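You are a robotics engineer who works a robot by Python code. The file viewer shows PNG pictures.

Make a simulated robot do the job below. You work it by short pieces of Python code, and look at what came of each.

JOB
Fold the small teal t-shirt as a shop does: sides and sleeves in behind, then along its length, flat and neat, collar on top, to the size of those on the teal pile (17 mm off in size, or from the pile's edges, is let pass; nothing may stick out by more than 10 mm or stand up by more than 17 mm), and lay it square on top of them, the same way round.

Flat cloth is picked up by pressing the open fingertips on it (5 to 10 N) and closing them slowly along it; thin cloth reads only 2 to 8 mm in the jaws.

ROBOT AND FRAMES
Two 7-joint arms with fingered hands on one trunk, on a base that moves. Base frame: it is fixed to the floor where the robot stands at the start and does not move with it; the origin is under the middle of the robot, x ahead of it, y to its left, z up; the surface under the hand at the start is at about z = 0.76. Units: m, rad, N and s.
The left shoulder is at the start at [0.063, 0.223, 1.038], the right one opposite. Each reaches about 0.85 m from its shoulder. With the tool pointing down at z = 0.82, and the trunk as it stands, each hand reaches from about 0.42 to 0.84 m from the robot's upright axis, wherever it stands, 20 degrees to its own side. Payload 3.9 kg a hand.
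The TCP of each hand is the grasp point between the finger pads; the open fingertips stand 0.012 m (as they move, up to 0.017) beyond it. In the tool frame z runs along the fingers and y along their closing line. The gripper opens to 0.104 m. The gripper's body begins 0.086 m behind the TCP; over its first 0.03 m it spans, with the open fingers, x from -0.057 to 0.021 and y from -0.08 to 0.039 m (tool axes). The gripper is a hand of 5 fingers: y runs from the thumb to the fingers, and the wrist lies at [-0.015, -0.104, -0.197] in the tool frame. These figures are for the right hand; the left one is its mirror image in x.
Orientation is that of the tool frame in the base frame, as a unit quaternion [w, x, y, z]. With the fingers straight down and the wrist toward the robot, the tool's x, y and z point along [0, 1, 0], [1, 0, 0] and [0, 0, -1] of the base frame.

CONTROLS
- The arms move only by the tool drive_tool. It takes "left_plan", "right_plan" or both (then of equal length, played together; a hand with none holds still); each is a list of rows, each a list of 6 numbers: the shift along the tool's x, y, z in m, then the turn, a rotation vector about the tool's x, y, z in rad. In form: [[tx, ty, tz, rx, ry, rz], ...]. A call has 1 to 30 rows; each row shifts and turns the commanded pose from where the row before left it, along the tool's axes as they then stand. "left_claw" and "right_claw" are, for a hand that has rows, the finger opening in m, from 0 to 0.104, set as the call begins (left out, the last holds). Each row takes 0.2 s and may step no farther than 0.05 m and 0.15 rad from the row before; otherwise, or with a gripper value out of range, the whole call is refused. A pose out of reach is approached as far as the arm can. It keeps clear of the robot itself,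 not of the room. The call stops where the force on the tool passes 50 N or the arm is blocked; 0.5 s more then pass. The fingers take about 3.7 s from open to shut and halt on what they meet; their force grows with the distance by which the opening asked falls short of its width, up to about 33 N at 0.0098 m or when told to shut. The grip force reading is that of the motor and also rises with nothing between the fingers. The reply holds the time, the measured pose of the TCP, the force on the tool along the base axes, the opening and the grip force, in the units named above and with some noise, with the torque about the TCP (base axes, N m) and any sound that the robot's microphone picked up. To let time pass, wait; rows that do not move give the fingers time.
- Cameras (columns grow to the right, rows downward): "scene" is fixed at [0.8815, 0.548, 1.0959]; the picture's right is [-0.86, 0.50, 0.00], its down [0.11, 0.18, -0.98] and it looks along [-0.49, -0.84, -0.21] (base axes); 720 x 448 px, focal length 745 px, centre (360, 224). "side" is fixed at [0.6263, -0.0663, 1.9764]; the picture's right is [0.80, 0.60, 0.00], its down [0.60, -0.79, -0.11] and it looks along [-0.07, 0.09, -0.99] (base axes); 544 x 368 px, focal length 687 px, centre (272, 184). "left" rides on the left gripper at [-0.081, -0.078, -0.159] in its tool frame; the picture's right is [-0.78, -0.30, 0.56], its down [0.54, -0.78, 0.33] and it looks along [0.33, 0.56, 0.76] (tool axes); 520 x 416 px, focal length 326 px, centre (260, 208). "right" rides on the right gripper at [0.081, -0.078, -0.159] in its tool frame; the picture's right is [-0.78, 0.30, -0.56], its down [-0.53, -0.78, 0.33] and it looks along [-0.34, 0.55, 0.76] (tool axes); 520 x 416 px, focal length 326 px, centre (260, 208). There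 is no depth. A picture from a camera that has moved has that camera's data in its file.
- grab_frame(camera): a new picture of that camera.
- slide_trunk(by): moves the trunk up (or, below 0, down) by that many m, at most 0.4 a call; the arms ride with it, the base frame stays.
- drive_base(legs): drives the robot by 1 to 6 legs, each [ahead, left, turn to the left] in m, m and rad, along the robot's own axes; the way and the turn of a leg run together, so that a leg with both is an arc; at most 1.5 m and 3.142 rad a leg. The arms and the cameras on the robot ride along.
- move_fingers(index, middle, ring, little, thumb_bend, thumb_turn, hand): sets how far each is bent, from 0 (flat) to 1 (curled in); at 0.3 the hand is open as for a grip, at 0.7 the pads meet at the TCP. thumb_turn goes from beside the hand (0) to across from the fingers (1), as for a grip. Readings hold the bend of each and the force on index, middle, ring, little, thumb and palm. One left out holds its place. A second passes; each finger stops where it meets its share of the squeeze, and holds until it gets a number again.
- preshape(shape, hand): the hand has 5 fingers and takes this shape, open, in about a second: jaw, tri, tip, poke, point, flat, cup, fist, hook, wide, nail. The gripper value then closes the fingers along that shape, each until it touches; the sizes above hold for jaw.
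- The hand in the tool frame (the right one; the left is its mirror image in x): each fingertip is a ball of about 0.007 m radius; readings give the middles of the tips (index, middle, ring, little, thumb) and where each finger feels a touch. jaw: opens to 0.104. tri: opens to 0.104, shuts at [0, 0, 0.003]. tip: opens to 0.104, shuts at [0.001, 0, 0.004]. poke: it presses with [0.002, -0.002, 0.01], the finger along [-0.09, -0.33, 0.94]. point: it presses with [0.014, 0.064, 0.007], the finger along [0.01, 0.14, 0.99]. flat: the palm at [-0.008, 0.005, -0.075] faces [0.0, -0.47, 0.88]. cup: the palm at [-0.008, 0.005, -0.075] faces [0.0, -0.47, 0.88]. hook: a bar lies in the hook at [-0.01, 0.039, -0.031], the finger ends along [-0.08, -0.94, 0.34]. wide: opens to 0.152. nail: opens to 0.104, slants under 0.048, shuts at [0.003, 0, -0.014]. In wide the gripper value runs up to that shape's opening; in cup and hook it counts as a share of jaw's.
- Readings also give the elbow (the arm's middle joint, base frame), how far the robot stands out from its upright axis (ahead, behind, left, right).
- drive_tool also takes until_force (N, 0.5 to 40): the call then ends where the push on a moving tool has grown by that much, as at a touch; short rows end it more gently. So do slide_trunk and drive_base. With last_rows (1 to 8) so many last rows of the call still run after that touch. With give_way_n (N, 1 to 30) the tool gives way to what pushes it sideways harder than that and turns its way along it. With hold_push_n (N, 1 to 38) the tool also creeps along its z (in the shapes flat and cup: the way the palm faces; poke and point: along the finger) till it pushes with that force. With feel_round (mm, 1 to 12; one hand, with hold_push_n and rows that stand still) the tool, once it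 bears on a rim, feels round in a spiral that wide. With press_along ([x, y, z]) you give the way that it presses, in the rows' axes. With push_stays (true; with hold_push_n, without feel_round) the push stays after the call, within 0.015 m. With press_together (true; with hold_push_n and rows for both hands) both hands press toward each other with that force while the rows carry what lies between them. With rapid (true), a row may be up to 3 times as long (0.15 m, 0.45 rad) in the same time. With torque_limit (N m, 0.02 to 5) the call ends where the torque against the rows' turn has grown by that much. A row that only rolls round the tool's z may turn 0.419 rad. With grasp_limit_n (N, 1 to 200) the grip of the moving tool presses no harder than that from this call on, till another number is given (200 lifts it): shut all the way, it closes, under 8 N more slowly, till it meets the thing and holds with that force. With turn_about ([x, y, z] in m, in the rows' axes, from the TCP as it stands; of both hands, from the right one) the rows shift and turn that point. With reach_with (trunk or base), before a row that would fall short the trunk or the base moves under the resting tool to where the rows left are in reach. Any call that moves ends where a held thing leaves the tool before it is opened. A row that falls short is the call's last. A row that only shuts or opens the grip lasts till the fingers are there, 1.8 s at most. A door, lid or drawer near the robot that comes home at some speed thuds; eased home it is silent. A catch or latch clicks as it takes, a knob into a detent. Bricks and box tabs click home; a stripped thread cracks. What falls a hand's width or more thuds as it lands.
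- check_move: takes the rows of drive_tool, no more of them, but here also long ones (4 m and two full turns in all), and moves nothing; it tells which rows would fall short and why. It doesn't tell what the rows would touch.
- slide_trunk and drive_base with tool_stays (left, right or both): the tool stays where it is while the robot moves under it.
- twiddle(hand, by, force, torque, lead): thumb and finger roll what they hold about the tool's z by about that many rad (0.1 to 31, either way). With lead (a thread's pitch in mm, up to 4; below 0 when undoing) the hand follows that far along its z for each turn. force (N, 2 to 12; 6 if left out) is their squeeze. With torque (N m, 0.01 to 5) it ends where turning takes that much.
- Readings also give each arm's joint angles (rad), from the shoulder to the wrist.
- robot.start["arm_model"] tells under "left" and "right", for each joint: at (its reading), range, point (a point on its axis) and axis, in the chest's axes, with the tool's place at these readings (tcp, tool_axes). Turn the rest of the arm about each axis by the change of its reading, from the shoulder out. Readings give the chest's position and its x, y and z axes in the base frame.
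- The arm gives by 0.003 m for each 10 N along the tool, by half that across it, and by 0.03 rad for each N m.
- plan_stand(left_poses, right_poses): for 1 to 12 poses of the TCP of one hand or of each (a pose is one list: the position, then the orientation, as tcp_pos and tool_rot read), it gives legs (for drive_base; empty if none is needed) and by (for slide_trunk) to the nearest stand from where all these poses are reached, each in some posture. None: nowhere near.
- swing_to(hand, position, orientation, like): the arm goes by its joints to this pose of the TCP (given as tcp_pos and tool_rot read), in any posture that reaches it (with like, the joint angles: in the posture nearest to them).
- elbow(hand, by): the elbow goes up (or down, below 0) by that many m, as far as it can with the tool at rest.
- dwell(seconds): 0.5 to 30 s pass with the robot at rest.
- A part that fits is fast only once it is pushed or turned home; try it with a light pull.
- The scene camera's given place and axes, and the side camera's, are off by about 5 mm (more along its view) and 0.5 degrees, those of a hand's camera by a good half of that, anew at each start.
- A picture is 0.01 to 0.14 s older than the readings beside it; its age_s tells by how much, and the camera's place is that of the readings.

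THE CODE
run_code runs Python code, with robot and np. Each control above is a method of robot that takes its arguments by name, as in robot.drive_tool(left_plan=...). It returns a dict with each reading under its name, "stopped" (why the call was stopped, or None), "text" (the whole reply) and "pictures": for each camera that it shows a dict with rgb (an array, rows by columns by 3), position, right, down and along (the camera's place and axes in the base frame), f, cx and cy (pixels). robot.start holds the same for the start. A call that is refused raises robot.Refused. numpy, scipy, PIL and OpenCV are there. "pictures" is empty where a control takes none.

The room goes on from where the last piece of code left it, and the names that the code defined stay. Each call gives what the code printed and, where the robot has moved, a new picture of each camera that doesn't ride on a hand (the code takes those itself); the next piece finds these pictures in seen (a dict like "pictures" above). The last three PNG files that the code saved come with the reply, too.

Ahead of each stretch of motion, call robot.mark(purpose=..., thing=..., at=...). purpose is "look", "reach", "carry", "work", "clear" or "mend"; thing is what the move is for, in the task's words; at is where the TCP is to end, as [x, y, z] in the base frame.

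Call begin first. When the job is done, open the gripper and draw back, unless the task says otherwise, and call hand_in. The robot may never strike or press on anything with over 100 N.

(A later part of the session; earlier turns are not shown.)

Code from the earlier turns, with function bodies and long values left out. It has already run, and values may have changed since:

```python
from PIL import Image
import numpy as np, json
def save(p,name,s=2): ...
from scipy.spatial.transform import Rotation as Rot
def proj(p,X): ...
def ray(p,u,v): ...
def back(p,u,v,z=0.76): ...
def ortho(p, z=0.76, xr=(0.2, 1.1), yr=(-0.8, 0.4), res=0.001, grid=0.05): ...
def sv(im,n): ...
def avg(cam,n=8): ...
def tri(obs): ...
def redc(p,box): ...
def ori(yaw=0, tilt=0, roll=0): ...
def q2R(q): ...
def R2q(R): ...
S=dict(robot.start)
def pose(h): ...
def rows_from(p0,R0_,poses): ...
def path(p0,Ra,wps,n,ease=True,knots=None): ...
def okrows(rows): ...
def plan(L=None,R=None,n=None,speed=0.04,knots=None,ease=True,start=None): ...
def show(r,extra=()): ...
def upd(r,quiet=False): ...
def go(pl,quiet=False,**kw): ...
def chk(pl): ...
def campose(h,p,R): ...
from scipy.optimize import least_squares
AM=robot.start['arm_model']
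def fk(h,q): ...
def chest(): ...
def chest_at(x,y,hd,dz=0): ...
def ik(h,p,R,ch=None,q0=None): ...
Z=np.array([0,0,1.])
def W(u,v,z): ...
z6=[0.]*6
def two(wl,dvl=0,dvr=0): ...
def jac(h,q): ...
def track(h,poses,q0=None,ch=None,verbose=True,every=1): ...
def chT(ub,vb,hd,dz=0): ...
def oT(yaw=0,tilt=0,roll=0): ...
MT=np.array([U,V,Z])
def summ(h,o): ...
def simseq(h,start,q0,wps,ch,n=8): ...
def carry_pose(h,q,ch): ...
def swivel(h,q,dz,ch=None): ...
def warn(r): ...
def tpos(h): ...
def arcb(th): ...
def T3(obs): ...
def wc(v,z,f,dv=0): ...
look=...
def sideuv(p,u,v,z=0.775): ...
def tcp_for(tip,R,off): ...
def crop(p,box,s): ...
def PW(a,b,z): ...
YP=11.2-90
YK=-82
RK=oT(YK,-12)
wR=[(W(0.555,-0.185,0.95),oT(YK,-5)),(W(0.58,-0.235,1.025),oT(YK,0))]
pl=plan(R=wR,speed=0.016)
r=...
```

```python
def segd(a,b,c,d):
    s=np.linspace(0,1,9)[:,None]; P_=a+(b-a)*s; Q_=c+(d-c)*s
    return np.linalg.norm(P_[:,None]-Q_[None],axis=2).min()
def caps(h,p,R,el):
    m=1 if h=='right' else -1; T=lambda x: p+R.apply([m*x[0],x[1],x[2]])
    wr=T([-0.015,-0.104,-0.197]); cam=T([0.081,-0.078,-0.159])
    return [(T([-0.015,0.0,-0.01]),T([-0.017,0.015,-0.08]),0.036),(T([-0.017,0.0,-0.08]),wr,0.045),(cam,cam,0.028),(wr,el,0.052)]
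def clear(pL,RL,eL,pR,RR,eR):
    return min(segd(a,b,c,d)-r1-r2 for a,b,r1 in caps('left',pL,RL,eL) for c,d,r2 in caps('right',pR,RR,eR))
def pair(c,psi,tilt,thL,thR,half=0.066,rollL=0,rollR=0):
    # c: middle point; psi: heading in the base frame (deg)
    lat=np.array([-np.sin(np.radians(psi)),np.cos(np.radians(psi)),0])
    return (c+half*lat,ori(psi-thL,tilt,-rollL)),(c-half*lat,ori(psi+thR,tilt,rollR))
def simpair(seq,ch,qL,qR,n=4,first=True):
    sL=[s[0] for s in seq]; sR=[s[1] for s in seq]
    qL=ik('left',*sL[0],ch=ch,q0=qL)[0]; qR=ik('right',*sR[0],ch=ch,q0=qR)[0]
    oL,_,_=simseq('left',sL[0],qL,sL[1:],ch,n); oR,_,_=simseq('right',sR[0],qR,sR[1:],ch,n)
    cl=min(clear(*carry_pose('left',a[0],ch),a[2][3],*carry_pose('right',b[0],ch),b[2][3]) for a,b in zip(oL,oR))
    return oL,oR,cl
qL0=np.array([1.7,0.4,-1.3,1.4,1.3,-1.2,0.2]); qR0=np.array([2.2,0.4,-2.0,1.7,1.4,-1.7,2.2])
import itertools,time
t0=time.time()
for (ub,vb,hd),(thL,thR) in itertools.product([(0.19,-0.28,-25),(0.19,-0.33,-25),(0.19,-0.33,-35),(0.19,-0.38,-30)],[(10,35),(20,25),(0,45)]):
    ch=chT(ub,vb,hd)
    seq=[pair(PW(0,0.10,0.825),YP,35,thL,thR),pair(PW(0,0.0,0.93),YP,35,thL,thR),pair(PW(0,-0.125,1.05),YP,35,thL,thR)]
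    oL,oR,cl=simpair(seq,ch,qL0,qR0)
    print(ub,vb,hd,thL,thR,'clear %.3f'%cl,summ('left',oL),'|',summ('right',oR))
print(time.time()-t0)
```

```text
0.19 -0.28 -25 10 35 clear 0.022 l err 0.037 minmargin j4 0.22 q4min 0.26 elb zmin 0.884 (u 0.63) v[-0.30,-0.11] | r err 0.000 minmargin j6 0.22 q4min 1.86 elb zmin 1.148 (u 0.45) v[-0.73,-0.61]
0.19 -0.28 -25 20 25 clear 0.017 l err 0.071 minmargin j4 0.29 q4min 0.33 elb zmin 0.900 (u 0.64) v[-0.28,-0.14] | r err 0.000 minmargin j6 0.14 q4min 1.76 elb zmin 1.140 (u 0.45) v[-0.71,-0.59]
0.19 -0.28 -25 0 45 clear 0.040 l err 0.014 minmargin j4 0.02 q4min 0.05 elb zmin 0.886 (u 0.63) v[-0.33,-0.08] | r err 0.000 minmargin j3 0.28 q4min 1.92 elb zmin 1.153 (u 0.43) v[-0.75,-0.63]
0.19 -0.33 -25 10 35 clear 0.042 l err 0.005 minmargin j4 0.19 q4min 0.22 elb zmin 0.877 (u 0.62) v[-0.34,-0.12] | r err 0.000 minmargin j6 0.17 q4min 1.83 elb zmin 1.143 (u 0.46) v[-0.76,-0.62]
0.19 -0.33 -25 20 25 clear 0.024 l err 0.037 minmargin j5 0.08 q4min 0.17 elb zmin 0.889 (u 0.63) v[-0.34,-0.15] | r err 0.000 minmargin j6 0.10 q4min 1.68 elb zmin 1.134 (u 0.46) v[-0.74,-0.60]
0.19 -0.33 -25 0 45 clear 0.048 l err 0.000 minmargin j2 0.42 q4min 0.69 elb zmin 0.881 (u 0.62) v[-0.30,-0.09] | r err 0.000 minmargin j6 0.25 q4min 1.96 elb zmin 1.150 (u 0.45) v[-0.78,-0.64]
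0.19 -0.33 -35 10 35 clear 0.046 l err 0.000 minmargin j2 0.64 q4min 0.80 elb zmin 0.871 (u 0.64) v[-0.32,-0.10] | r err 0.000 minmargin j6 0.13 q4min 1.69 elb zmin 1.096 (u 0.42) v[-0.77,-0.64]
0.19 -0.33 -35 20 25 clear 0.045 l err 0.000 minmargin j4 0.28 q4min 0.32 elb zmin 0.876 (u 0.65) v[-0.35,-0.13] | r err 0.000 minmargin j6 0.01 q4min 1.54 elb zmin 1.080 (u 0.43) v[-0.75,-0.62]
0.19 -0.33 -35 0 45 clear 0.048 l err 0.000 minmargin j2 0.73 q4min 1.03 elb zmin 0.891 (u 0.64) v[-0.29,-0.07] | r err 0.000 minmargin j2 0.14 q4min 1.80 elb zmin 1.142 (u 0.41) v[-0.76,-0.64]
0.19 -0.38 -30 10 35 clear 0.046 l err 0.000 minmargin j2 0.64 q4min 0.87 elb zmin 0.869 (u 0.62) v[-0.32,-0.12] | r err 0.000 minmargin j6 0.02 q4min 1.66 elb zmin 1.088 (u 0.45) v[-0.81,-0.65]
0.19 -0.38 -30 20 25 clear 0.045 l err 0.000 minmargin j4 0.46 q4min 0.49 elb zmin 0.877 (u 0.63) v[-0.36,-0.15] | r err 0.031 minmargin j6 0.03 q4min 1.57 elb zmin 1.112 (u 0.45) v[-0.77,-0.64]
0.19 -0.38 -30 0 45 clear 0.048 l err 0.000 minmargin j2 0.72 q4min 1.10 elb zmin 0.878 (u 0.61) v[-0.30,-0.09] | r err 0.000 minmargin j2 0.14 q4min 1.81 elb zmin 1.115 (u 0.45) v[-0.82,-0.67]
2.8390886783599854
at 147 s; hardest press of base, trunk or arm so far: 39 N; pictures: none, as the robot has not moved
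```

```python
def elbT(h,q,ch): return MT@(ch[0]+ch[1]@fk(h,q)[2][3])
def ik2(h,p,R,ch,q0,evmin=-0.64):
    cp,cR=ch; rg=np.array(AM[h]['range']); pt=cR.T@(np.array(p)-cp); Rt=cR.T@R.as_matrix()
    def f(q):
        a,B,pts=fk(h,q); e=MT@(cp+cR@pts[3])
        return np.r_[(a-pt),0.3*Rot.from_matrix(B@Rt.T).as_rotvec(),0.002*(q-q0),0.3*max(0,evmin-e[1])]
    s=least_squares(f,np.clip(q0,rg[:,0]+0.09,rg[:,1]-0.09),bounds=(rg[:,0]+0.08,rg[:,1]-0.08)); return s.x,np.linalg.norm(s.fun[:6])
res=[]
for (ub,vb,hd),(thL,thR,rR) in itertools.product([(0.20,-0.22,-35),(0.20,-0.26,-30),(0.20,-0.26,-40),(0.20,-0.30,-25),(0.20,-0.30,-35)],[(0,10,25),(0,25,15),(0,45,0),(-10,25,20)]):
    ch=chT(ub,vb,hd)
    seq=[pair(PW(0,-0.125,1.05),YP,40,thL,thR,rollR=rR),pair(PW(0,0.0,0.93),YP,38,thL,thR,rollR=rR),pair(PW(0,0.10,0.825),YP,35,thL,thR,rollR=rR)]
    qr,e=ik2('right',*seq[0][1],ch,np.array([2.5,0.3,-2.2,1.8,1.6,-1.7,2.0]))
    oL,oR,cl=simpair(seq,ch,qL0,qr)
    print(ub,vb,hd,'|',thL,thR,rR,'cl %.3f'%cl,summ('left',oL)[:46],'|',summ('right',oR),qr.round(1))
```

```text
0.2 -0.22 -35 | 0 10 25 cl 0.020 l err 0.000 minmargin j2 0.54 q4min 0.79 elb z | r err 0.000 minmargin j7 0.11 q4min 1.79 elb zmin 1.126 (u 0.42) v[-0.63,-0.54] [ 2.5  0.3 -2.4  1.7  0.8 -1.2  2.4]
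0.2 -0.22 -35 | 0 25 15 cl 0.032 l err 0.000 minmargin j2 0.54 q4min 0.79 elb z | r err 0.000 minmargin j3 0.13 q4min 1.82 elb zmin 1.148 (u 0.41) v[-0.63,-0.55] [ 2.6  0.3 -2.5  1.8  0.7 -1.   2.3]
0.2 -0.22 -35 | 0 45 0 cl 0.048 l err 0.000 minmargin j2 0.54 q4min 0.79 elb z | r err 0.000 minmargin j3 0.10 q4min 1.84 elb zmin 1.160 (u 0.40) v[-0.64,-0.56] [ 2.6  0.4 -2.5  1.8  0.7 -0.9  2. ]
0.2 -0.22 -35 | -10 25 20 cl 0.024 l err 0.000 minmargin j2 0.62 q4min 0.98 elb z | r err 0.000 minmargin j3 0.10 q4min 1.86 elb zmin 1.146 (u 0.41) v[-0.64,-0.56] [ 2.6  0.3 -2.5  1.8  0.7 -1.   2.4]
0.2 -0.26 -30 | 0 10 25 cl 0.020 l err 0.000 minmargin j2 0.52 q4min 0.85 elb z | r err 0.000 minmargin j7 0.02 q4min 1.81 elb zmin 1.131 (u 0.45) v[-0.64,-0.55] [ 2.6  0.3 -2.5  1.9  0.9 -1.3  2.5]
0.2 -0.26 -30 | 0 25 15 cl 0.032 l err 0.000 minmargin j2 0.52 q4min 0.85 elb z | r err 0.000 minmargin j3 0.10 q4min 1.90 elb zmin 1.155 (u 0.44) v[-0.66,-0.55] [ 2.7  0.3 -2.5  1.9  0.8 -1.2  2.3]
0.2 -0.26 -30 | 0 45 0 cl 0.048 l err 0.000 minmargin j2 0.52 q4min 0.85 elb z | r err 0.000 minmargin j3 0.11 q4min 1.96 elb zmin 1.160 (u 0.43) v[-0.68,-0.57] [ 2.7  0.4 -2.5  1.9  0.7 -1.   2. ]
0.2 -0.26 -30 | -10 25 20 cl 0.024 l err 0.000 minmargin j2 0.61 q4min 1.04 elb z | r err 0.000 minmargin j3 0.11 q4min 1.95 elb zmin 1.146 (u 0.44) v[-0.68,-0.57] [ 2.7  0.4 -2.5  1.9  0.7 -1.1  2.4]
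0.2 -0.26 -40 | 0 10 25 cl 0.020 l err 0.000 minmargin j4 0.83 q4min 1.15 elb z | r err 0.000 minmargin j2 0.02 q4min 1.68 elb zmin 1.110 (u 0.41) v[-0.63,-0.55] [ 2.5  0.1 -2.3  1.7  0.9 -1.2  2.4]
0.2 -0.26 -40 | 0 25 15 cl 0.032 l err 0.000 minmargin j4 0.83 q4min 1.15 elb z | r err 0.000 minmargin j2 0.05 q4min 1.76 elb zmin 1.135 (u 0.41) v[-0.63,-0.55] [ 2.6  0.1 -2.4  1.7  0.8 -1.   2.3]
0.2 -0.26 -40 | 0 45 0 cl 0.048 l err 0.000 minmargin j4 0.83 q4min 1.15 elb z | r err 0.000 minmargin j2 0.02 q4min 1.80 elb zmin 1.170 (u 0.40) v[-0.63,-0.54] [ 2.6  0.2 -2.5  1.7  0.8 -0.9  2.1]
0.2 -0.26 -40 | -10 25 20 cl 0.024 l err 0.000 minmargin j4 0.70 q4min 1.30 elb z | r err 0.000 minmargin j2 0.00 q4min 1.82 elb zmin 1.157 (u 0.40) v[-0.63,-0.54] [ 2.6  0.1 -2.5  1.8  0.7 -1.   2.4]
0.2 -0.3 -25 | 0 10 25 cl 0.020 l err 0.000 minmargin j2 0.50 q4min 0.90 elb z | r err 0.000 minmargin j7 0.00 q4min 1.82 elb zmin 1.115 (u 0.48) v[-0.67,-0.57] [ 2.7  0.3 -2.5  2.   0.9 -1.4  2.5]
0.2 -0.3 -25 | 0 25 15 cl 0.032 l err 0.000 minmargin j2 0.50 q4min 0.90 elb z | r err 0.000 minmargin j3 0.10 q4min 1.91 elb zmin 1.156 (u 0.47) v[-0.69,-0.56] [ 2.7  0.3 -2.5  2.   0.9 -1.3  2.4]
0.2 -0.3 -25 | 0 45 0 cl 0.048 l err 0.000 minmargin j2 0.50 q4min 0.90 elb z | r err 0.000 minmargin j3 0.10 q4min 1.98 elb zmin 1.163 (u 0.46) v[-0.71,-0.58] [ 2.8  0.4 -2.5  2.   0.8 -1.2  2.1]
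0.2 -0.3 -25 | -10 25 20 cl 0.024 l err 0.000 minmargin j2 0.58 q4min 1.09 elb z | r err 0.000 minmargin j7 0.06 q4min 1.96 elb zmin 1.148 (u 0.47) v[-0.70,-0.57] [ 2.7  0.4 -2.5  2.   0.8 -1.3  2.4]
0.2 -0.3 -35 | 0 10 25 cl 0.020 l err 0.000 minmargin j2 0.81 q4min 1.19 elb z | r err 0.000 minmargin j2 0.05 q4min 1.69 elb zmin 1.088 (u 0.44) v[-0.63,-0.56] [ 2.7  0.  -2.5  1.8  1.  -1.2  2.6]
0.2 -0.3 -35 | 0 25 15 cl 0.032 l err 0.000 minmargin j2 0.81 q4min 1.19 elb z | r err 0.000 minmargin j2 0.03 q4min 1.78 elb zmin 1.133 (u 0.43) v[-0.63,-0.55] [ 2.7  0.1 -2.5  1.8  0.9 -1.1  2.4]
0.2 -0.3 -35 | 0 45 0 cl 0.048 l err 0.000 minmargin j2 0.81 q4min 1.19 elb z | r err 0.000 minmargin j2 0.04 q4min 1.85 elb zmin 1.160 (u 0.42) v[-0.65,-0.56] [ 2.7  0.2 -2.5  1.9  0.8 -1.   2.2]
0.2 -0.3 -35 | -10 25 20 cl 0.024 l err 0.000 minmargin j4 0.70 q4min 1.34 elb z | r err 0.000 minmargin j2 0.01 q4min 1.83 elb zmin 1.147 (u 0.43) v[-0.65,-0.56] [ 2.7  0.1 -2.5  1.9  0.8 -1.1  2.5]
at 147 s; hardest press of base, trunk or arm so far: 39 N; pictures: none, as the robot has not moved
```

```python
Q={c:avg(c,5) for c in ['scene','side','left','right']}
Image.fromarray(Q['scene']['rgb']).resize((1440,896),Image.LANCZOS).save('a.png')
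Image.fromarray(Q['side']['rgb']).resize((1088,736),Image.LANCZOS).save('b.png')
Image.fromarray(np.hstack([Q['left']['rgb'],Q['right']['rgb']])).resize((1820,728),Image.LANCZOS).save('h.png')
```

```text
at 150 s; hardest press of base, trunk or arm so far: 39 N; pictures: a.png, b.png, h.png
```

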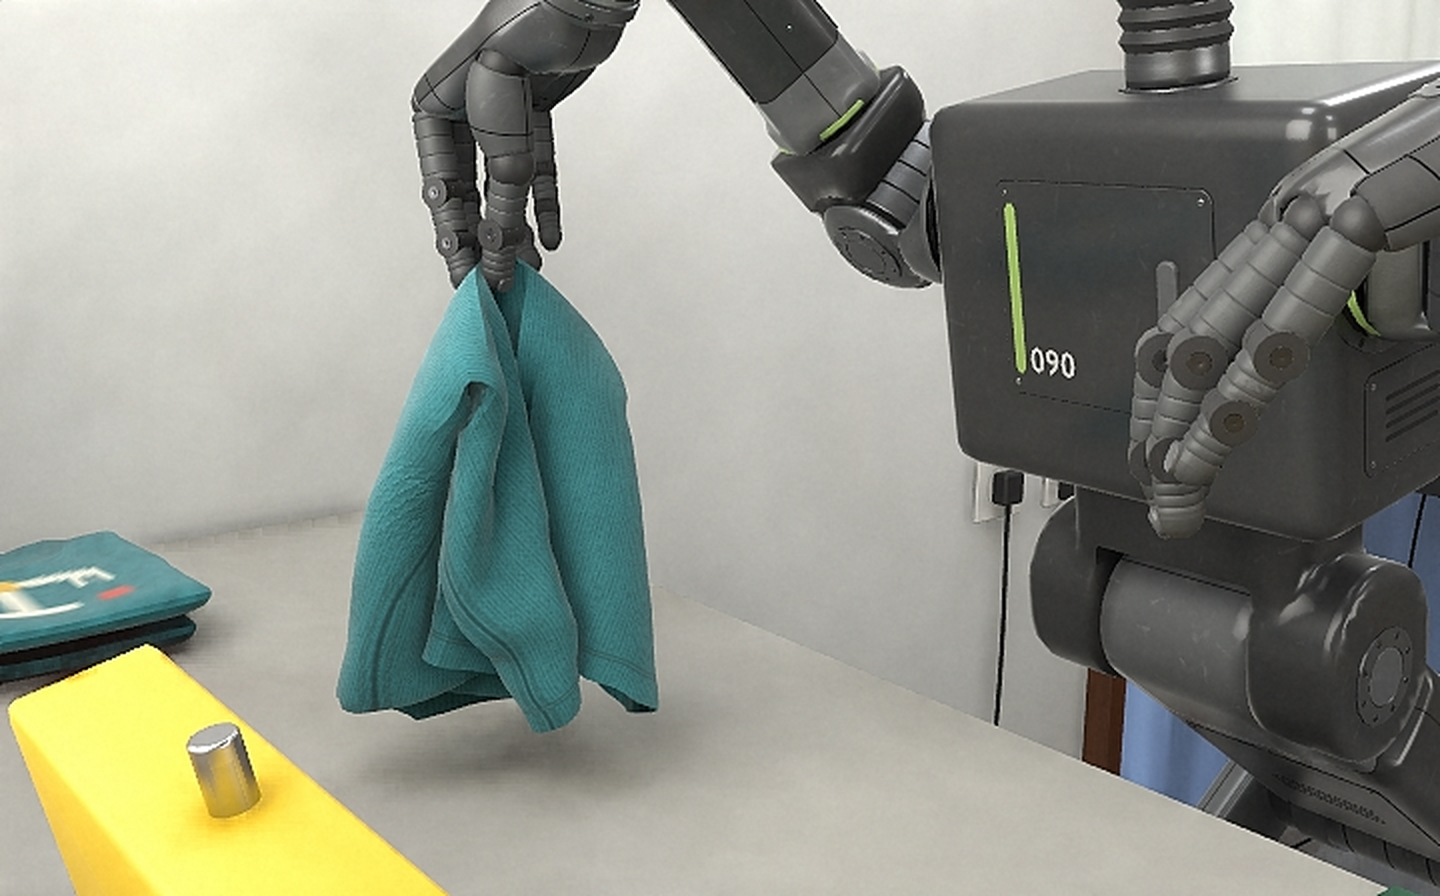

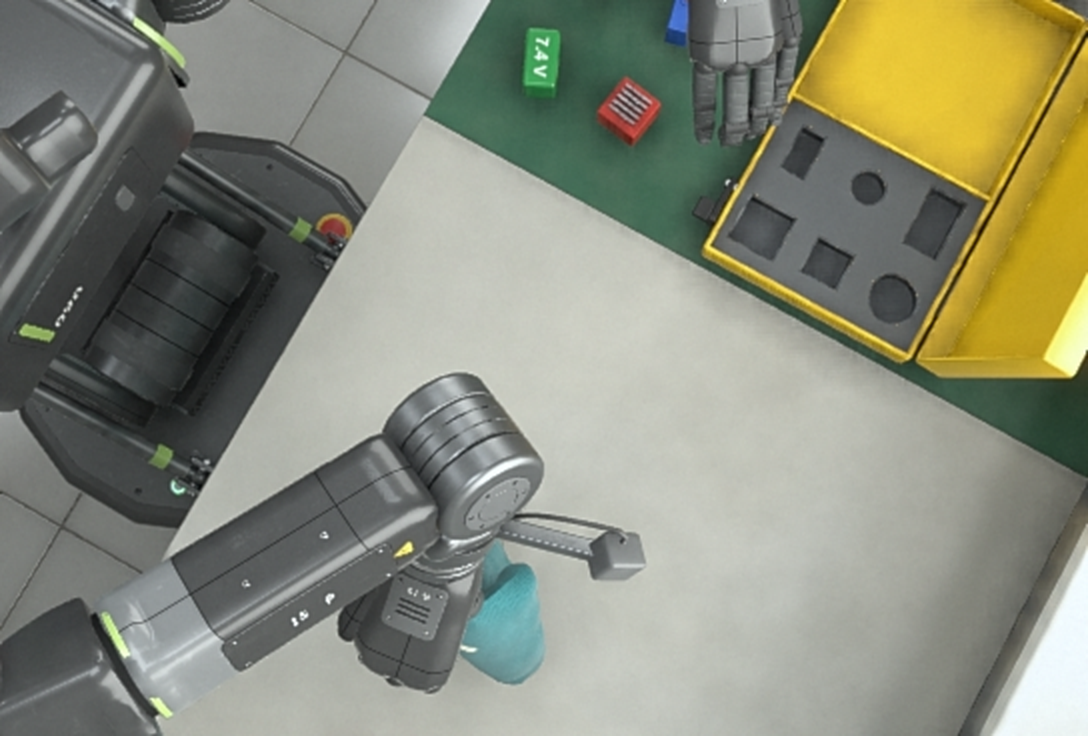

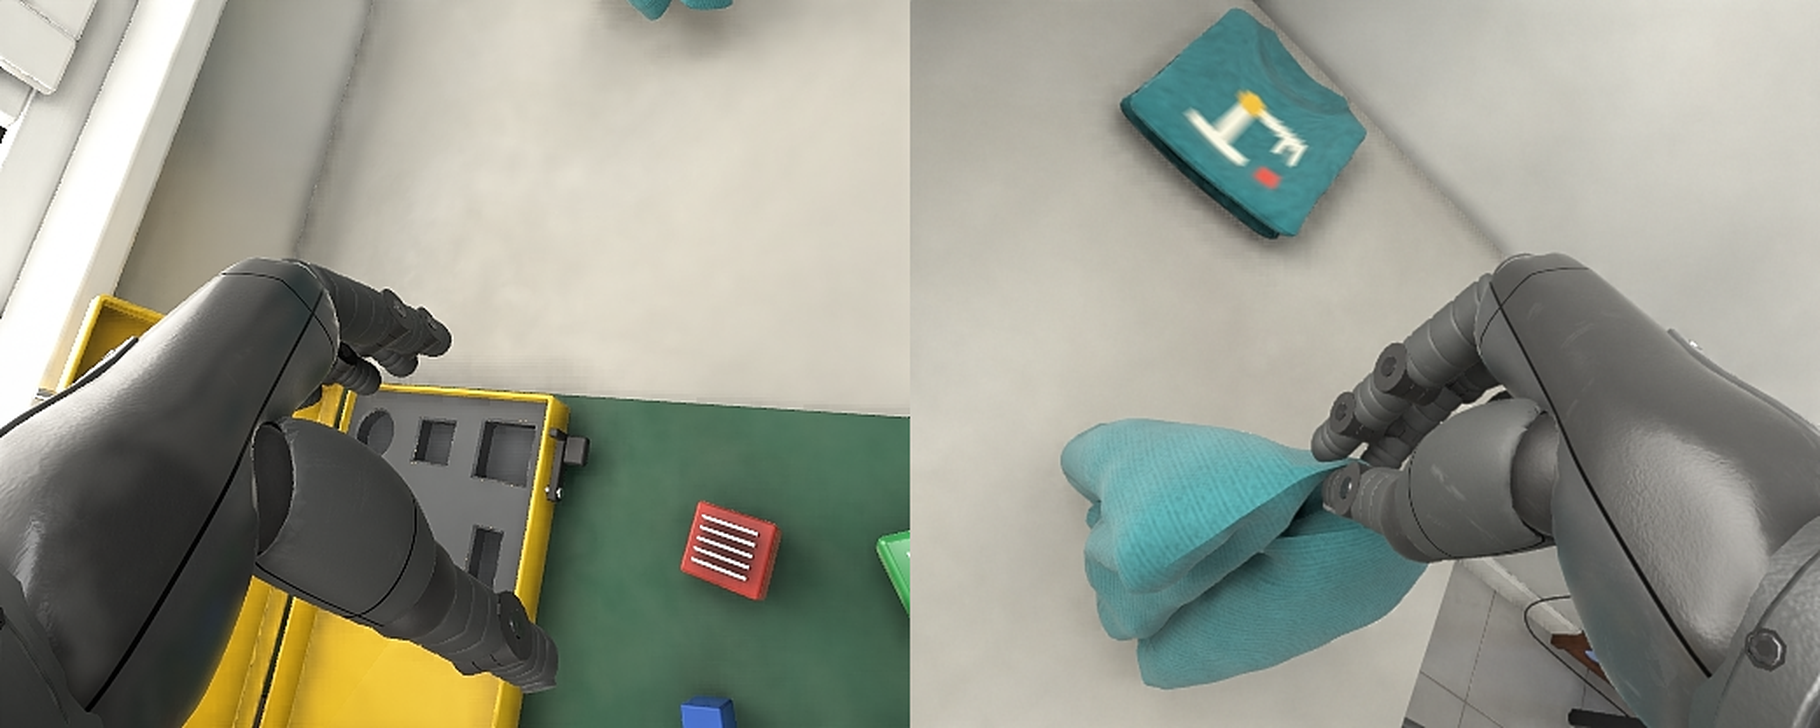

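```python
print(qL0,qR0)
import time
def layseq(thL,thR,rollL,rollR,t0=40,t1=35,half=0.066):
    return [pair(PW(0,b,z),YP,t,thL,thR,half,rollL,rollR) for b,z,t in [(-0.125,1.02,t0),(0,0.93,(t0+t1)/2),(0.10,0.825,t1)]]
qRu=np.array([2.6,.3,-2.5,1.8,.7,-1.0,2.3])
for st in [(0.20,-0.24,-32),(0.20,-0.26,-40)]:
    ch=chT(*st)
    for o in [(0,25,0,15),(0,10,0,25),(0,10,10,15),(0,0,12,18),(-10,10,10,20),(0,15,8,15),(10,15,0,15),(0,0,0,30)]:
        t=time.time()
        oL,oR,cl=simpair(layseq(*o),ch,qL0,qRu)
        print(st,o,'cl %.3f'%cl,'\n   ',summ('left',oL),np.round(oL[0][0],1),'\n   ',summ('right',oR),np.round(oR[0][0],1))
```

```text
[ 1.7  0.4 -1.3  1.4  1.3 -1.2  0.2] [ 2.2  0.4 -2.   1.7  1.4 -1.7  2.2]
(0.2, -0.24, -32) (0, 25, 0, 15) cl 0.032 
    l err 0.000 minmargin j2 0.52 q4min 0.82 elb zmin 0.884 (u 0.66) v[-0.24,-0.03] [ 1.6  0.1 -0.9  0.8  1.6 -0.7 -0.6] 
    r err 0.000 minmargin j3 0.08 q4min 1.89 elb zmin 1.154 (u 0.43) v[-0.65,-0.55] [ 2.6  0.3 -2.5  1.9  0.7 -1.2  2.4]
(0.2, -0.24, -32) (0, 10, 0, 25) cl 0.020 
    l err 0.000 minmargin j2 0.52 q4min 0.82 elb zmin 0.884 (u 0.66) v[-0.24,-0.03] [ 1.6  0.1 -0.9  0.8  1.6 -0.7 -0.6] 
    r err 0.000 minmargin j7 0.03 q4min 1.81 elb zmin 1.138 (u 0.44) v[-0.64,-0.53] [ 2.5  0.2 -2.5  1.9  0.8 -1.4  2.6]
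(0.2, -0.24, -32) (0, 10, 10, 15) cl 0.016 
    l err 0.000 minmargin j2 0.42 q4min 0.52 elb zmin 0.871 (u 0.65) v[-0.26,-0.06] [ 1.6  0.  -0.8  0.5  1.8 -0.9 -0.9] 
    r err 0.000 minmargin j2 0.05 q4min 1.69 elb zmin 1.147 (u 0.44) v[-0.61,-0.51] [ 2.5  0.1 -2.5  1.8  1.  -1.4  2.4]
(0.2, -0.24, -32) (0, 0, 12, 18) cl 0.002 
    l err 0.000 minmargin j4 0.38 q4min 0.41 elb zmin 0.870 (u 0.65) v[-0.27,-0.06] [ 1.7 -0.  -0.7  0.4  1.8 -0.9 -0.9] 
    r err 0.000 minmargin j2 0.01 q4min 1.58 elb zmin 1.134 (u 0.45) v[-0.60,-0.49] [ 2.5  0.  -2.4  1.7  1.1 -1.5  2.5]
(0.2, -0.24, -32) (-10, 10, 10, 20) cl 0.006 
    l err 0.000 minmargin j2 0.53 q4min 0.85 elb zmin 0.885 (u 0.66) v[-0.23,-0.03] [ 1.6  0.1 -0.9  0.8  1.6 -0.7 -0.4] 
    r err 0.000 minmargin j2 0.09 q4min 1.75 elb zmin 1.144 (u 0.44) v[-0.62,-0.52] [ 2.5  0.2 -2.5  1.8  0.9 -1.4  2.5]
(0.2, -0.24, -32) (0, 15, 8, 15) cl 0.025 
    l err 0.000 minmargin j2 0.44 q4min 0.60 elb zmin 0.873 (u 0.65) v[-0.26,-0.05] [ 1.6  0.  -0.8  0.6  1.8 -0.8 -0.8] 
    r err 0.000 minmargin j2 0.09 q4min 1.76 elb zmin 1.151 (u 0.44) v[-0.62,-0.52] [ 2.5  0.2 -2.5  1.8  0.9 -1.3  2.4]
(0.2, -0.24, -32) (10, 15, 0, 15) cl 0.031 
    l err 0.000 minmargin j2 0.40 q4min 0.47 elb zmin 0.873 (u 0.65) v[-0.27,-0.06] [ 1.7 -0.  -0.7  0.5  1.8 -0.9 -1. ] 
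    r err 0.000 minmargin j2 0.09 q4min 1.76 elb zmin 1.151 (u 0.44) v[-0.62,-0.52] [ 2.5  0.2 -2.5  1.8  0.9 -1.3  2.4]
(0.2, -0.24, -32) (0, 0, 0, 30) cl 0.007 
    l err 0.000 minmargin j2 0.52 q4min 0.82 elb zmin 0.884 (u 0.66) v[-0.24,-0.03] [ 1.6  0.1 -0.9  0.8  1.6 -0.7 -0.6] 
    r err 0.000 minmargin j7 0.03 q4min 1.72 elb zmin 1.098 (u 0.45) v[-0.63,-0.55] [ 2.5  0.1 -2.4  1.8  0.9 -1.5  2.7]
(0.2, -0.26, -40) (0, 25, 0, 15) cl 0.032 
    l err 0.000 minmargin j4 0.83 q4min 1.16 elb zmin 0.909 (u 0.67) v[-0.22,-0.02] [ 1.5  0.4 -0.9  1.2  1.5 -0.7 -0.4] 
    r err 0.000 minmargin j2 0.00 q4min 1.76 elb zmin 1.150 (u 0.41) v[-0.64,-0.54] [ 2.5  0.1 -2.4  1.8  0.8 -1.2  2.4]
(0.2, -0.26, -40) (0, 10, 0, 25) cl 0.020 
    l err 0.000 minmargin j4 0.83 q4min 1.16 elb zmin 0.909 (u 0.67) v[-0.22,-0.02] [ 1.5  0.4 -0.9  1.2  1.5 -0.7 -0.4] 
    r err 0.000 minmargin j2 0.02 q4min 1.68 elb zmin 1.111 (u 0.41) v[-0.63,-0.54] [ 2.5  0.  -2.4  1.8  0.8 -1.3  2.6]
(0.2, -0.26, -40) (0, 10, 10, 15) cl 0.016 
    l err 0.000 minmargin j2 0.76 q4min 0.98 elb zmin 0.877 (u 0.67) v[-0.25,-0.05] [ 1.5  0.4 -0.8  1.   1.7 -0.8 -0.6] 
    r err 0.000 minmargin j2 0.01 q4min 1.55 elb zmin 1.093 (u 0.42) v[-0.61,-0.54] [ 2.5 -0.1 -2.3  1.6  1.  -1.4  2.4]
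(0.2, -0.26, -40) (0, 0, 12, 18) cl 0.002 
    l err 0.000 minmargin j2 0.75 q4min 0.93 elb zmin 0.873 (u 0.66) v[-0.25,-0.05] [ 1.5  0.3 -0.7  0.9  1.7 -0.9 -0.6] 
    r err 0.025 minmargin j2 0.02 q4min 1.47 elb zmin 1.083 (u 0.42) v[-0.59,-0.54] [ 2.4 -0.1 -2.3  1.5  1.1 -1.5  2.4]
(0.2, -0.26, -40) (-10, 10, 10, 20) cl 0.006 
    l err 0.000 minmargin j4 0.82 q4min 1.18 elb zmin 0.911 (u 0.67) v[-0.22,-0.02] [ 1.5  0.5 -1.   1.2  1.5 -0.6 -0.2] 
    r err 0.000 minmargin j2 0.04 q4min 1.62 elb zmin 1.091 (u 0.42) v[-0.62,-0.55] [ 2.5 -0.  -2.4  1.7  0.9 -1.3  2.5]
(0.2, -0.26, -40) (0, 15, 8, 15) cl 0.025 
    l err 0.000 minmargin j2 0.78 q4min 1.02 elb zmin 0.881 (u 0.67) v[-0.24,-0.04] [ 1.5  0.4 -0.8  1.   1.7 -0.8 -0.5] 
    r err 0.000 minmargin j2 0.04 q4min 1.63 elb zmin 1.099 (u 0.41) v[-0.62,-0.55] [ 2.5 -0.  -2.4  1.7  0.9 -1.3  2.4]
(0.2, -0.26, -40) (10, 15, 0, 15) cl 0.031 
    l err 0.000 minmargin j2 0.75 q4min 0.96 elb zmin 0.877 (u 0.67) v[-0.25,-0.05] [ 1.5  0.3 -0.8  1.   1.7 -0.9 -0.8] 
    r err 0.000 minmargin j2 0.04 q4min 1.63 elb zmin 1.099 (u 0.41) v[-0.62,-0.55] [ 2.5 -0.  -2.4  1.7  0.9 -1.3  2.4]
(0.2, -0.26, -40) (0, 0, 0, 30) cl 0.007 
    l err 0.000 minmargin j4 0.83 q4min 1.16 elb zmin 0.909 (u 0.67) v[-0.22,-0.02] [ 1.5  0.4 -0.9  1.2  1.5 -0.7 -0.4] 
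    r err 0.000 minmargin j2 0.03 q4min 1.59 elb zmin 1.073 (u 0.42) v[-0.62,-0.55] [ 2.4 -0.  -2.3  1.7  0.9 -1.4  2.6]
at 150 s; hardest press of base, trunk or arm so far: 39 N; pictures: none, as the robot has not moved
```

```python
def fullseq(c,psiT,tp,op,ol):
    psi=7+psiT; f=np.array([np.cos(np.radians(psi)),np.sin(np.radians(psi)),0]); c=W(*c,0.775)
    s=[pair(c+0.05*Z,psi,tp,op[0],op[1],0.066,op[2],op[3]),pair(c,psi,tp,op[0],op[1],0.066,op[2],op[3]),
       pair(c-0.0*f+0.10*Z,psi,5,ol[0],ol[1],0.066,ol[2],ol[3]),pair(c+0.03*f+0.27*Z,(psi+YP)/2,25,ol[0],ol[1],0.066,ol[2],ol[3])]
    return s+layseq(*ol)
st=(0.20,-0.25,-35); ch=chT(*st)
for c in [(0.58,-0.33),(0.64,-0.33),(0.70,-0.33)]:
  for psiT in [-35,-50,-65]:
    for q0 in [qRu]:
        seq=fullseq(c,psiT,-8,(10,15,0,15),(10,15,0,15))
        oL,oR,cl=simpair(seq,ch,qL0,q0)
        print(c,psiT,'cl %.3f'%cl,'\n   ',summ('left',oL),np.round(oL[0][0],1),'\n   ',summ('right',oR),np.round(oR[0][0],1),np.round(oR[-9][0],1))
```

```text
(0.58, -0.33) -35 cl -0.009 
    l err 0.067 minmargin j4 0.05 q4min 0.35 elb zmin 0.911 (u 0.68) v[-0.30,0.14] [ 1.5  1.2 -1.4  2.5  1.1 -1.4  1.1] 
    r err 0.000 minmargin j1 0.01 q4min 1.71 elb zmin 1.143 (u 0.43) v[-0.62,-0.51] [ 2.4  0.  -2.2  2.2  1.1 -0.7  2.3] [ 2.6  0.1 -2.5  1.7  0.9 -1.2  2.4]
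(0.58, -0.33) -50 cl -0.013 
    l err 0.028 minmargin j4 0.04 q4min 0.35 elb zmin 0.904 (u 0.67) v[-0.30,0.13] [ 1.5  1.3 -1.4  2.4  1.1 -1.2  0.8] 
    r err 0.000 minmargin j1 0.03 q4min 1.71 elb zmin 1.137 (u 0.43) v[-0.62,-0.50] [ 2.4 -0.1 -2.1  2.2  1.1 -0.9  2.6] [ 2.6  0.1 -2.5  1.7  0.9 -1.2  2.4]
(0.58, -0.33) -65 cl -0.013 
    l err 0.000 minmargin j4 0.08 q4min 0.35 elb zmin 0.904 (u 0.67) v[-0.30,0.12] [ 1.5  1.2 -1.4  2.3  1.3 -1.1  0.4] 
    r err 0.000 minmargin j2 0.02 q4min 1.71 elb zmin 1.147 (u 0.43) v[-0.63,-0.49] [ 2.4 -0.2 -2.   2.2  1.3 -1.1  2.8] [ 2.5  0.1 -2.4  1.7  0.9 -1.3  2.4]
(0.64, -0.33) -35 cl -0.013 
    l err 0.000 minmargin j4 0.01 q4min 0.35 elb zmin 0.903 (u 0.67) v[-0.30,0.13] [ 1.5  1.3 -1.4  2.4  1.1 -1.3  0.9] 
    r err 0.000 minmargin j2 0.06 q4min 1.71 elb zmin 1.137 (u 0.43) v[-0.62,-0.51] [ 2.3 -0.  -2.2  1.9  1.2 -0.7  2. ] [ 2.6  0.1 -2.5  1.7  0.9 -1.2  2.4]
(0.64, -0.33) -50 cl -0.013 
    l err 0.000 minmargin j4 0.14 q4min 0.35 elb zmin 0.905 (u 0.67) v[-0.30,0.13] [ 1.5  1.3 -1.4  2.3  1.2 -1.2  0.6] 
    r err 0.000 minmargin j2 0.05 q4min 1.71 elb zmin 1.138 (u 0.43) v[-0.62,-0.49] [ 2.3 -0.1 -2.1  2.   1.2 -0.9  2.4] [ 2.6  0.1 -2.5  1.7  0.9 -1.2  2.4]
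(0.64, -0.33) -65 cl -0.013 
    l err 0.000 minmargin j4 0.29 q4min 0.35 elb zmin 0.906 (u 0.67) v[-0.30,0.12] [ 1.5  1.2 -1.4  2.1  1.4 -1.1  0.2] 
    r err 0.000 minmargin j2 0.01 q4min 1.71 elb zmin 1.150 (u 0.43) v[-0.63,-0.48] [ 2.3 -0.2 -2.   2.   1.3 -1.1  2.6] [ 2.6  0.1 -2.5  1.7  0.9 -1.2  2.4]
(0.7, -0.33) -35 cl -0.013 
    l err 0.000 minmargin j4 0.21 q4min 0.35 elb zmin 0.904 (u 0.67) v[-0.30,0.12] [ 1.5  1.3 -1.4  2.2  1.2 -1.2  0.7] 
    r err 0.000 minmargin j2 0.03 q4min 1.68 elb zmin 1.141 (u 0.40) v[-0.64,-0.52] [ 2.2 -0.1 -2.1  1.7  1.4 -0.7  1.8] [ 2.5  0.1 -2.4  1.7  0.9 -1.3  2.4]
(0.7, -0.33) -50 cl -0.013 
    l err 0.000 minmargin j4 0.32 q4min 0.35 elb zmin 0.906 (u 0.67) v[-0.30,0.12] [ 1.5  1.3 -1.4  2.   1.3 -1.1  0.4] 
    r err 0.000 minmargin j2 0.06 q4min 1.71 elb zmin 1.135 (u 0.43) v[-0.62,-0.49] [ 2.2 -0.1 -2.1  1.8  1.3 -0.9  2.1] [ 2.6  0.1 -2.5  1.7  0.9 -1.2  2.4]
(0.7, -0.33) -65 cl -0.013 
    l err 0.000 minmargin j4 0.32 q4min 0.35 elb zmin 0.906 (u 0.67) v[-0.30,0.10] [ 1.5  1.2 -1.3  1.9  1.5 -1.1  0. ] 
    r err 0.000 minmargin j2 0.01 q4min 1.65 elb zmin 1.150 (u 0.43) v[-0.63,-0.47] [ 2.2 -0.2 -2.   1.7  1.4 -1.1  2.4] [ 2.6  0.1 -2.5  1.7  0.9 -1.2  2.4]
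at 150 s; hardest press of base, trunk or arm so far: 39 N; pictures: none, as the robot has not moved
```

```python
def clear2(pL,RL,eL,pR,RR,eR):
    nm=['fing','hand','cam','fore']
    return min((segd(a,b,c,d)-r1-r2,nm[i],nm[j]) for i,(a,b,r1) in enumerate(caps('left',pL,RL,eL)) for j,(c,d,r2) in enumerate(caps('right',pR,RR,eR)))
def detail(oL,oR,ch,ev=2):
    for k,(a,b) in enumerate(zip(oL,oR)):
        if k%ev==ev-1:
            c=clear2(*carry_pose('left',a[0],ch),a[2][3],*carry_pose('right',b[0],ch),b[2][3])
            print(k,'%.3f %s %s'%c,'L',np.round(a[0],1),np.round(MT@a[2][3],2),'R',np.round(b[0],1),np.round(MT@b[2][3],2))
seq=fullseq((0.66,-0.33),-60,-8,(10,15,0,15),(10,15,0,15))
oL,oR,cl=simpair(seq,ch,qL0,qRu); detail(oL,oR,ch)
print(AM['left']['range']); print(AM['right']['range'])
```

```text
1 -0.013 cam cam L [ 1.5  1.2 -1.4  2.1  1.3 -1.1  0.3] [0.65 0.08 1.01] R [ 2.3 -0.2 -2.1  1.9  1.3 -1.   2.5] [ 0.4  -0.57  1.19]
3 -0.013 cam cam L [ 1.5  1.2 -1.4  2.1  1.3 -1.   0.3] [0.65 0.08 1.  ] R [ 2.2 -0.2 -2.1  1.9  1.2 -1.   2.5] [ 0.41 -0.57  1.17]
5 -0.005 cam cam L [ 1.5  1.3 -1.3  2.2  1.4 -1.   0.3] [0.64 0.1  1.02] R [ 2.3 -0.2 -2.1  2.   1.2 -1.1  2.6] [ 0.39 -0.55  1.21]
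7 0.003 cam cam L [ 1.6  1.4 -1.3  2.2  1.5 -1.   0.2] [0.62 0.12 1.03] R [ 2.5 -0.2 -2.   2.   1.3 -1.2  2.6] [ 0.37 -0.54  1.24]
9 0.012 cam cam L [ 1.7  1.4 -1.2  2.1  1.7 -0.9  0. ] [0.63 0.11 1.04] R [ 2.6 -0.2 -1.9  1.9  1.4 -1.3  2.5] [ 0.34 -0.51  1.28]
11 0.023 cam cam L [ 1.7  1.3 -1.1  2.   1.9 -0.9 -0.2] [0.64 0.1  1.05] R [ 2.8 -0.2 -1.8  1.8  1.5 -1.5  2.4] [ 0.31 -0.48  1.31]
13 0.028 cam cam L [ 1.7  0.8 -1.1  1.5  1.8 -0.8 -0.3] [ 0.71 -0.07  1.03] R [ 2.7 -0.  -2.2  1.9  1.2 -1.4  2.4] [ 0.3  -0.56  1.3 ]
15 0.034 cam cam L [ 1.8  0.  -0.9  0.4  2.  -0.9 -1.1] [ 0.64 -0.3   1.05] R [ 2.6  0.1 -2.5  1.7  0.9 -1.2  2.4] [ 0.3  -0.63  1.26]
17 0.033 cam cam L [ 1.6  0.3 -1.   0.9  2.  -0.8 -0.9] [ 0.69 -0.21  0.99] R [ 2.5  0.  -2.4  1.8  1.  -1.4  2.5] [ 0.33 -0.6   1.25]
19 0.032 cam cam L [ 1.4  0.5 -1.   1.2  2.  -0.7 -0.8] [ 0.7  -0.14  0.96] R [ 2.4 -0.1 -2.4  1.8  1.  -1.5  2.6] [ 0.37 -0.57  1.23]
21 0.032 cam cam L [ 1.3  0.7 -1.   1.3  2.  -0.7 -0.9] [ 0.69 -0.09  0.93] R [ 2.3 -0.3 -2.3  1.8  1.1 -1.6  2.7] [ 0.4  -0.54  1.2 ]
23 0.031 cam cam L [ 1.1  0.8 -0.9  1.4  2.1 -0.7 -1. ] [ 0.67 -0.04  0.91] R [ 2.2 -0.4 -2.3  1.7  1.1 -1.6  2.8] [ 0.43 -0.51  1.15]
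[[-1.15192, 2.96706], [-0.40143, 2.56563], [-2.56563, 2.56563], [0.03491, 2.51327], [-2.86234, 2.86234], [-2.00713, 2.00713], [-3.00197, 3.00197]]
[[-1.15192, 2.96706], [-0.40143, 2.56563], [-2.56563, 2.56563], [0.03491, 2.51327], [-2.86234, 2.86234], [-2.00713, 2.00713], [-3.00197, 3.00197]]
at 150 s; hardest press of base, trunk or arm so far: 39 N; pictures: none, as the robot has not moved
```

```python
def hdv(psiT): return W(np.cos(np.radians(psiT)),np.sin(np.radians(psiT)),0)
def rigid(pose_,cha,chb):
    p,R=pose_; M=chb[1]@cha[1].T
    return chb[0]+M@(p-cha[0]),Rot.from_matrix(M)*R
ch0=chest(); qLn=np.array(S['left_joint angles']); qRn=np.array(S['right_joint angles'])
def whole(c,psiT,st,op,ol,t0=40,t1=35,tp=-8,verbose=False,drivefirst=False):
    f=hdv(psiT); C=W(*c,0.775); psi=7+psiT
    # right: lay back
    wp=[(C-0.215*f+0.235*Z,oT(psiT,0)),(C,oT(psiT,-8)),(C+0.08*Z,oT(psiT,-8))]
    o1,pR,qR=simseq('right',pose('right'),qRn,wp,ch0,4)
    P0=pair(C+0.06*Z,psi,tp,op[0],op[1],0.066,op[2],op[3])
    chb=chT(*st); pL=pose('left'); qL=qLn; cha=ch0
    if drivefirst:
        pL=rigid(pL,ch0,chb); pR=rigid(pR,ch0,chb); cha=chb
    o2,pR,qR=simseq('right',pR,qR,[P0[1]],cha,5); o3,pL,qL=simseq('left',pL,qL,[P0[0]],cha,6)
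    s=[pair(C,psi,tp,op[0],op[1],0.066,op[2],op[3]),pair(C-0.06*f+0.12*Z,psi,10,op[0],op[1],0.066,op[2],op[3]),pair(C-0.06*f+0.28*Z,psi,30,ol[0],ol[1],0.066,ol[2],ol[3])]
    aL,pL,qL=simseq('left',pL,qL,[x[0] for x in s],cha,3); aR,pR,qR=simseq('right',pR,qR,[x[1] for x in s],cha,3)
    if not drivefirst: pL=rigid(pL,ch0,chb); pR=rigid(pR,ch0,chb)
    s2=layseq(*ol,t0=t0,t1=t1)
    bL,_,_=simseq('left',pL,qL,[x[0] for x in s2],chb,4); bR,_,_=simseq('right',pR,qR,[x[1] for x in s2],chb,4)
    cl=lambda A,B,ch: min(clear(*carry_pose('left',a[0],ch),a[2][3],*carry_pose('right',b[0],ch),b[2][3]) for a,b in zip(A,B))
    if verbose:
        print(c,psiT,st,op,ol,'after drive R',np.round(MT@pR[0],2))
        print('  layback',summ('right',o1+o2)); print('  come   ',summ('left',o3))
        print('  pick cl %.3f'%cl(aL,aR,cha),summ('left',aL),'|',summ('right',aR))
        print('  lay  cl %.3f'%cl(bL,bR,chb),summ('left',bL),'|',summ('right',bR))
        print('    qL',np.round(bL[3][0],1),np.round(bL[-1][0],1),'qR',np.round(bR[3][0],1),np.round(bR[-1][0],1))
    return o1+o2,o3,aL,aR,bL,bR
t=time.time()
for df in [False,True]:
  for c,psiT in [((0.66,-0.24),-50),((0.68,-0.30),-65)]:
    for st in [(0.20,-0.25,-35),(0.20,-0.28,-35)]:
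        whole(c,psiT,st,(20,20,8,15),(5,22,0,15),verbose=True,drivefirst=df)
print(time.time()-t)
```

```text
(0.66, -0.24) -50 (0.2, -0.25, -35) (20, 20, 8, 15) (5, 22, 0, 15) after drive R [ 0.53 -0.6   1.05]
  layback r err 0.000 minmargin j6 0.14 q4min 1.53 elb zmin 1.140 (u 0.47) v[-0.55,-0.30]
  come    l err 0.000 minmargin j2 0.44 q4min 0.83 elb zmin 0.998 (u 0.48) v[0.08,0.38]
  pick cl 0.024 l err 0.000 minmargin j2 0.44 q4min 0.81 elb zmin 0.971 (u 0.48) v[0.08,0.24] | r err 0.000 minmargin j4 0.18 q4min 2.07 elb zmin 1.140 (u 0.42) v[-0.54,-0.48]
  lay  cl 0.035 l err 0.000 minmargin j2 0.48 q4min 0.62 elb zmin 0.883 (u 0.66) v[-0.28,-0.04] | r err 0.000 minmargin j2 0.18 q4min 1.79 elb zmin 1.118 (u 0.42) v[-0.69,-0.57]
    qL [ 1.7  0.1 -0.8  0.6  1.7 -0.8 -0.8] [ 1.   0.8 -0.8  1.5  1.8 -0.7 -0.8] qR [ 2.4  0.3 -2.3  1.8  0.7 -1.3  2.2] [ 2.  -0.2 -2.2  1.8  0.8 -1.8  2.7]
(0.66, -0.24) -50 (0.2, -0.28, -35) (20, 20, 8, 15) (5, 22, 0, 15) after drive R [ 0.53 -0.63  1.05]
  layback r err 0.000 minmargin j6 0.14 q4min 1.53 elb zmin 1.140 (u 0.47) v[-0.55,-0.30]
  come    l err 0.000 minmargin j2 0.44 q4min 0.83 elb zmin 0.998 (u 0.48) v[0.08,0.38]
  pick cl 0.024 l err 0.000 minmargin j2 0.44 q4min 0.81 elb zmin 0.971 (u 0.48) v[0.08,0.24] | r err 0.000 minmargin j4 0.18 q4min 2.07 elb zmin 1.140 (u 0.42) v[-0.54,-0.48]
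  lay  cl 0.035 l err 0.000 minmargin j2 0.61 q4min 0.83 elb zmin 0.886 (u 0.66) v[-0.28,-0.04] | r err 0.000 minmargin j2 0.10 q4min 1.77 elb zmin 1.119 (u 0.43) v[-0.70,-0.58]
    qL [ 1.6  0.2 -0.9  0.8  1.7 -0.8 -0.7] [ 1.   0.8 -0.7  1.6  1.9 -0.7 -0.8] qR [ 2.5  0.3 -2.3  1.8  0.7 -1.3  2.3] [ 2.1 -0.3 -2.2  1.8  0.8 -1.8  2.7]
(0.68, -0.3) -65 (0.2, -0.25, -35) (20, 20, 8, 15) (5, 22, 0, 15) after drive R [ 0.53 -0.64  1.05]
  layback r err 0.000 minmargin j6 0.12 q4min 1.27 elb zmin 1.135 (u 0.47) v[-0.55,-0.29]
  come    l err 0.064 minmargin j2 0.26 q4min 0.51 elb zmin 1.007 (u 0.48) v[0.02,0.38]
  pick cl 0.025 l err 0.066 minmargin j2 0.12 q4min 0.21 elb zmin 1.005 (u 0.48) v[-0.02,0.17] | r err 0.000 minmargin j3 0.20 q4min 2.04 elb zmin 1.146 (u 0.41) v[-0.55,-0.46]
  lay  cl 0.034 l err 0.000 minmargin j2 0.50 q4min 0.62 elb zmin 0.903 (u 0.67) v[-0.28,-0.03] | r err 0.000 minmargin j2 0.16 q4min 1.79 elb zmin 1.128 (u 0.42) v[-0.68,-0.56]
    qL [ 1.7  0.1 -0.9  0.6  1.9 -0.8 -0.8] [ 1.1  0.8 -0.9  1.5  1.9 -0.6 -0.8] qR [ 2.5  0.3 -2.3  1.8  0.7 -1.3  2.3] [ 2.1 -0.2 -2.2  1.8  0.8 -1.7  2.7]
(0.68, -0.3) -65 (0.2, -0.28, -35) (20, 20, 8, 15) (5, 22, 0, 15) after drive R [ 0.53 -0.67  1.05]
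  layback r err 0.000 minmargin j6 0.12 q4min 1.27 elb zmin 1.135 (u 0.47) v[-0.55,-0.29]
  come    l err 0.064 minmargin j2 0.26 q4min 0.51 elb zmin 1.007 (u 0.48) v[0.02,0.38]
  pick cl 0.025 l err 0.066 minmargin j2 0.12 q4min 0.21 elb zmin 1.005 (u 0.48) v[-0.02,0.17] | r err 0.000 minmargin j3 0.20 q4min 2.04 elb zmin 1.146 (u 0.41) v[-0.55,-0.46]
  lay  cl 0.034 l err 0.000 minmargin j2 0.63 q4min 0.83 elb zmin 0.906 (u 0.66) v[-0.27,-0.04] | r err 0.000 minmargin j2 0.07 q4min 1.77 elb zmin 1.128 (u 0.43) v[-0.69,-0.57]
    qL [ 1.6  0.2 -1.   0.8  1.8 -0.7 -0.7] [ 1.1  0.9 -0.9  1.6  2.  -0.6 -0.9] qR [ 2.5  0.2 -2.3  1.8  0.8 -1.3  2.3] [ 2.1 -0.3 -2.2  1.8  0.9 -1.7  2.7]
(0.66, -0.24) -50 (0.2, -0.25, -35) (20, 20, 8, 15) (5, 22, 0, 15) after drive R [ 0.57 -0.24  1.06]
  layback r err 0.000 minmargin j6 0.14 q4min 1.53 elb zmin 1.140 (u 0.47) v[-0.67,-0.30]
  come    l err 0.000 minmargin j4 0.40 q4min 1.89 elb zmin 1.038 (u 0.60) v[0.13,0.16]
  pick cl 0.024 l err 0.000 minmargin j4 0.11 q4min 2.10 elb zmin 1.033 (u 0.58) v[0.15,0.22] | r err 0.000 minmargin j2 0.00 q4min 1.79 elb zmin 1.137 (u 0.43) v[-0.55,-0.48]
  lay  cl -0.049 l err 0.174 minmargin j1 0.01 q4min 1.37 elb zmin 1.084 (u 0.70) v[-0.12,0.17] | r err 0.000 minmargin j2 0.19 q4min 1.79 elb zmin 1.115 (u 0.42) v[-0.69,-0.55]
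    qL [-1.   2.4  1.3  1.7  1.9 -0.2 -0.1] [-1.1  2.4  0.8  1.5  0.8  0.4  0.9] qR [ 2.4  0.3 -2.3  1.8  0.7 -1.3  2.2] [ 2.  -0.2 -2.2  1.8  0.8 -1.8  2.7]
(0.66, -0.24) -50 (0.2, -0.28, -35) (20, 20, 8, 15) (5, 22, 0, 15) after drive R [ 0.57 -0.24  1.06]
  layback r err 0.000 minmargin j2 0.08 q4min 1.53 elb zmin 1.140 (u 0.47) v[-0.70,-0.30]
  come    l err 0.000 minmargin j4 0.40 q4min 1.89 elb zmin 1.039 (u 0.61) v[0.10,0.14]
  pick cl 0.024 l err 0.000 minmargin j4 0.16 q4min 2.09 elb zmin 1.047 (u 0.56) v[0.14,0.19] | r err 0.046 minmargin j2 0.01 q4min 1.73 elb zmin 1.104 (u 0.44) v[-0.55,-0.46]
  lay  cl 0.019 l err 0.174 minmargin j1 0.00 q4min 1.30 elb zmin 1.078 (u 0.70) v[-0.15,0.15] | r err 0.000 minmargin j2 0.02 q4min 1.77 elb zmin 1.146 (u 0.43) v[-0.67,-0.53]
    qL [-1.   2.3  1.3  1.8  1.9 -0.2 -0.1] [-1.1  2.3  0.8  1.6  0.7  0.4  0.9] qR [ 2.6  0.2 -2.4  1.8  0.8 -1.2  2.4] [ 2.2 -0.4 -2.3  1.8  1.  -1.7  2.8]
(0.68, -0.3) -65 (0.2, -0.25, -35) (20, 20, 8, 15) (5, 22, 0, 15) after drive R [ 0.59 -0.27  1.06]
  layback r err 0.000 minmargin j6 0.12 q4min 1.27 elb zmin 1.135 (u 0.47) v[-0.69,-0.29]
  come    l err 0.000 minmargin j6 0.55 q4min 1.85 elb zmin 1.002 (u 0.65) v[0.08,0.11]
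  pick cl 0.024 l err 0.000 minmargin j4 0.31 q4min 1.86 elb zmin 0.988 (u 0.65) v[0.08,0.20] | r err 0.000 minmargin j2 0.01 q4min 1.78 elb zmin 1.144 (u 0.42) v[-0.56,-0.48]
  lay  cl 0.033 l err 0.000 minmargin j4 0.41 q4min 0.62 elb zmin 0.869 (u 0.65) v[-0.29,0.10] | r err 0.000 minmargin j6 0.18 q4min 1.79 elb zmin 1.096 (u 0.42) v[-0.71,-0.55]
    qL [ 1.6  0.1 -0.7  0.6  1.7 -0.8 -0.8] [ 1.   0.7 -0.7  1.5  1.7 -0.7 -0.8] qR [ 2.4  0.4 -2.2  1.8  0.7 -1.3  2.2] [ 2.  -0.2 -2.1  1.8  0.7 -1.8  2.6]
(0.68, -0.3) -65 (0.2, -0.28, -35) (20, 20, 8, 15) (5, 22, 0, 15) after drive R [ 0.59 -0.27  1.06]
  layback r err 0.000 minmargin j2 0.11 q4min 1.27 elb zmin 1.135 (u 0.47) v[-0.72,-0.29]
  come    l err 0.000 minmargin j6 0.55 q4min 1.85 elb zmin 1.011 (u 0.63) v[0.07,0.09]
  pick cl 0.024 l err 0.000 minmargin j4 0.34 q4min 1.88 elb zmin 0.999 (u 0.63) v[0.07,0.18] | r err 0.027 minmargin j2 0.01 q4min 1.73 elb zmin 1.115 (u 0.44) v[-0.56,-0.47]
  lay  cl 0.033 l err 0.000 minmargin j4 0.40 q4min 0.83 elb zmin 0.867 (u 0.65) v[-0.28,0.10] | r err 0.000 minmargin j2 0.08 q4min 1.77 elb zmin 1.126 (u 0.43) v[-0.70,-0.54]
    qL [ 1.6  0.2 -0.7  0.8  1.6 -0.8 -0.7] [ 0.9  0.8 -0.6  1.6  1.8 -0.8 -0.8] qR [ 2.5  0.2 -2.3  1.8  0.8 -1.3  2.3] [ 2.1 -0.3 -2.2  1.8  0.9 -1.8  2.7]
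4.826282024383545
at 150 s; hardest press of base, trunk or arm so far: 39 N; pictures: none, as the robot has not moved
```

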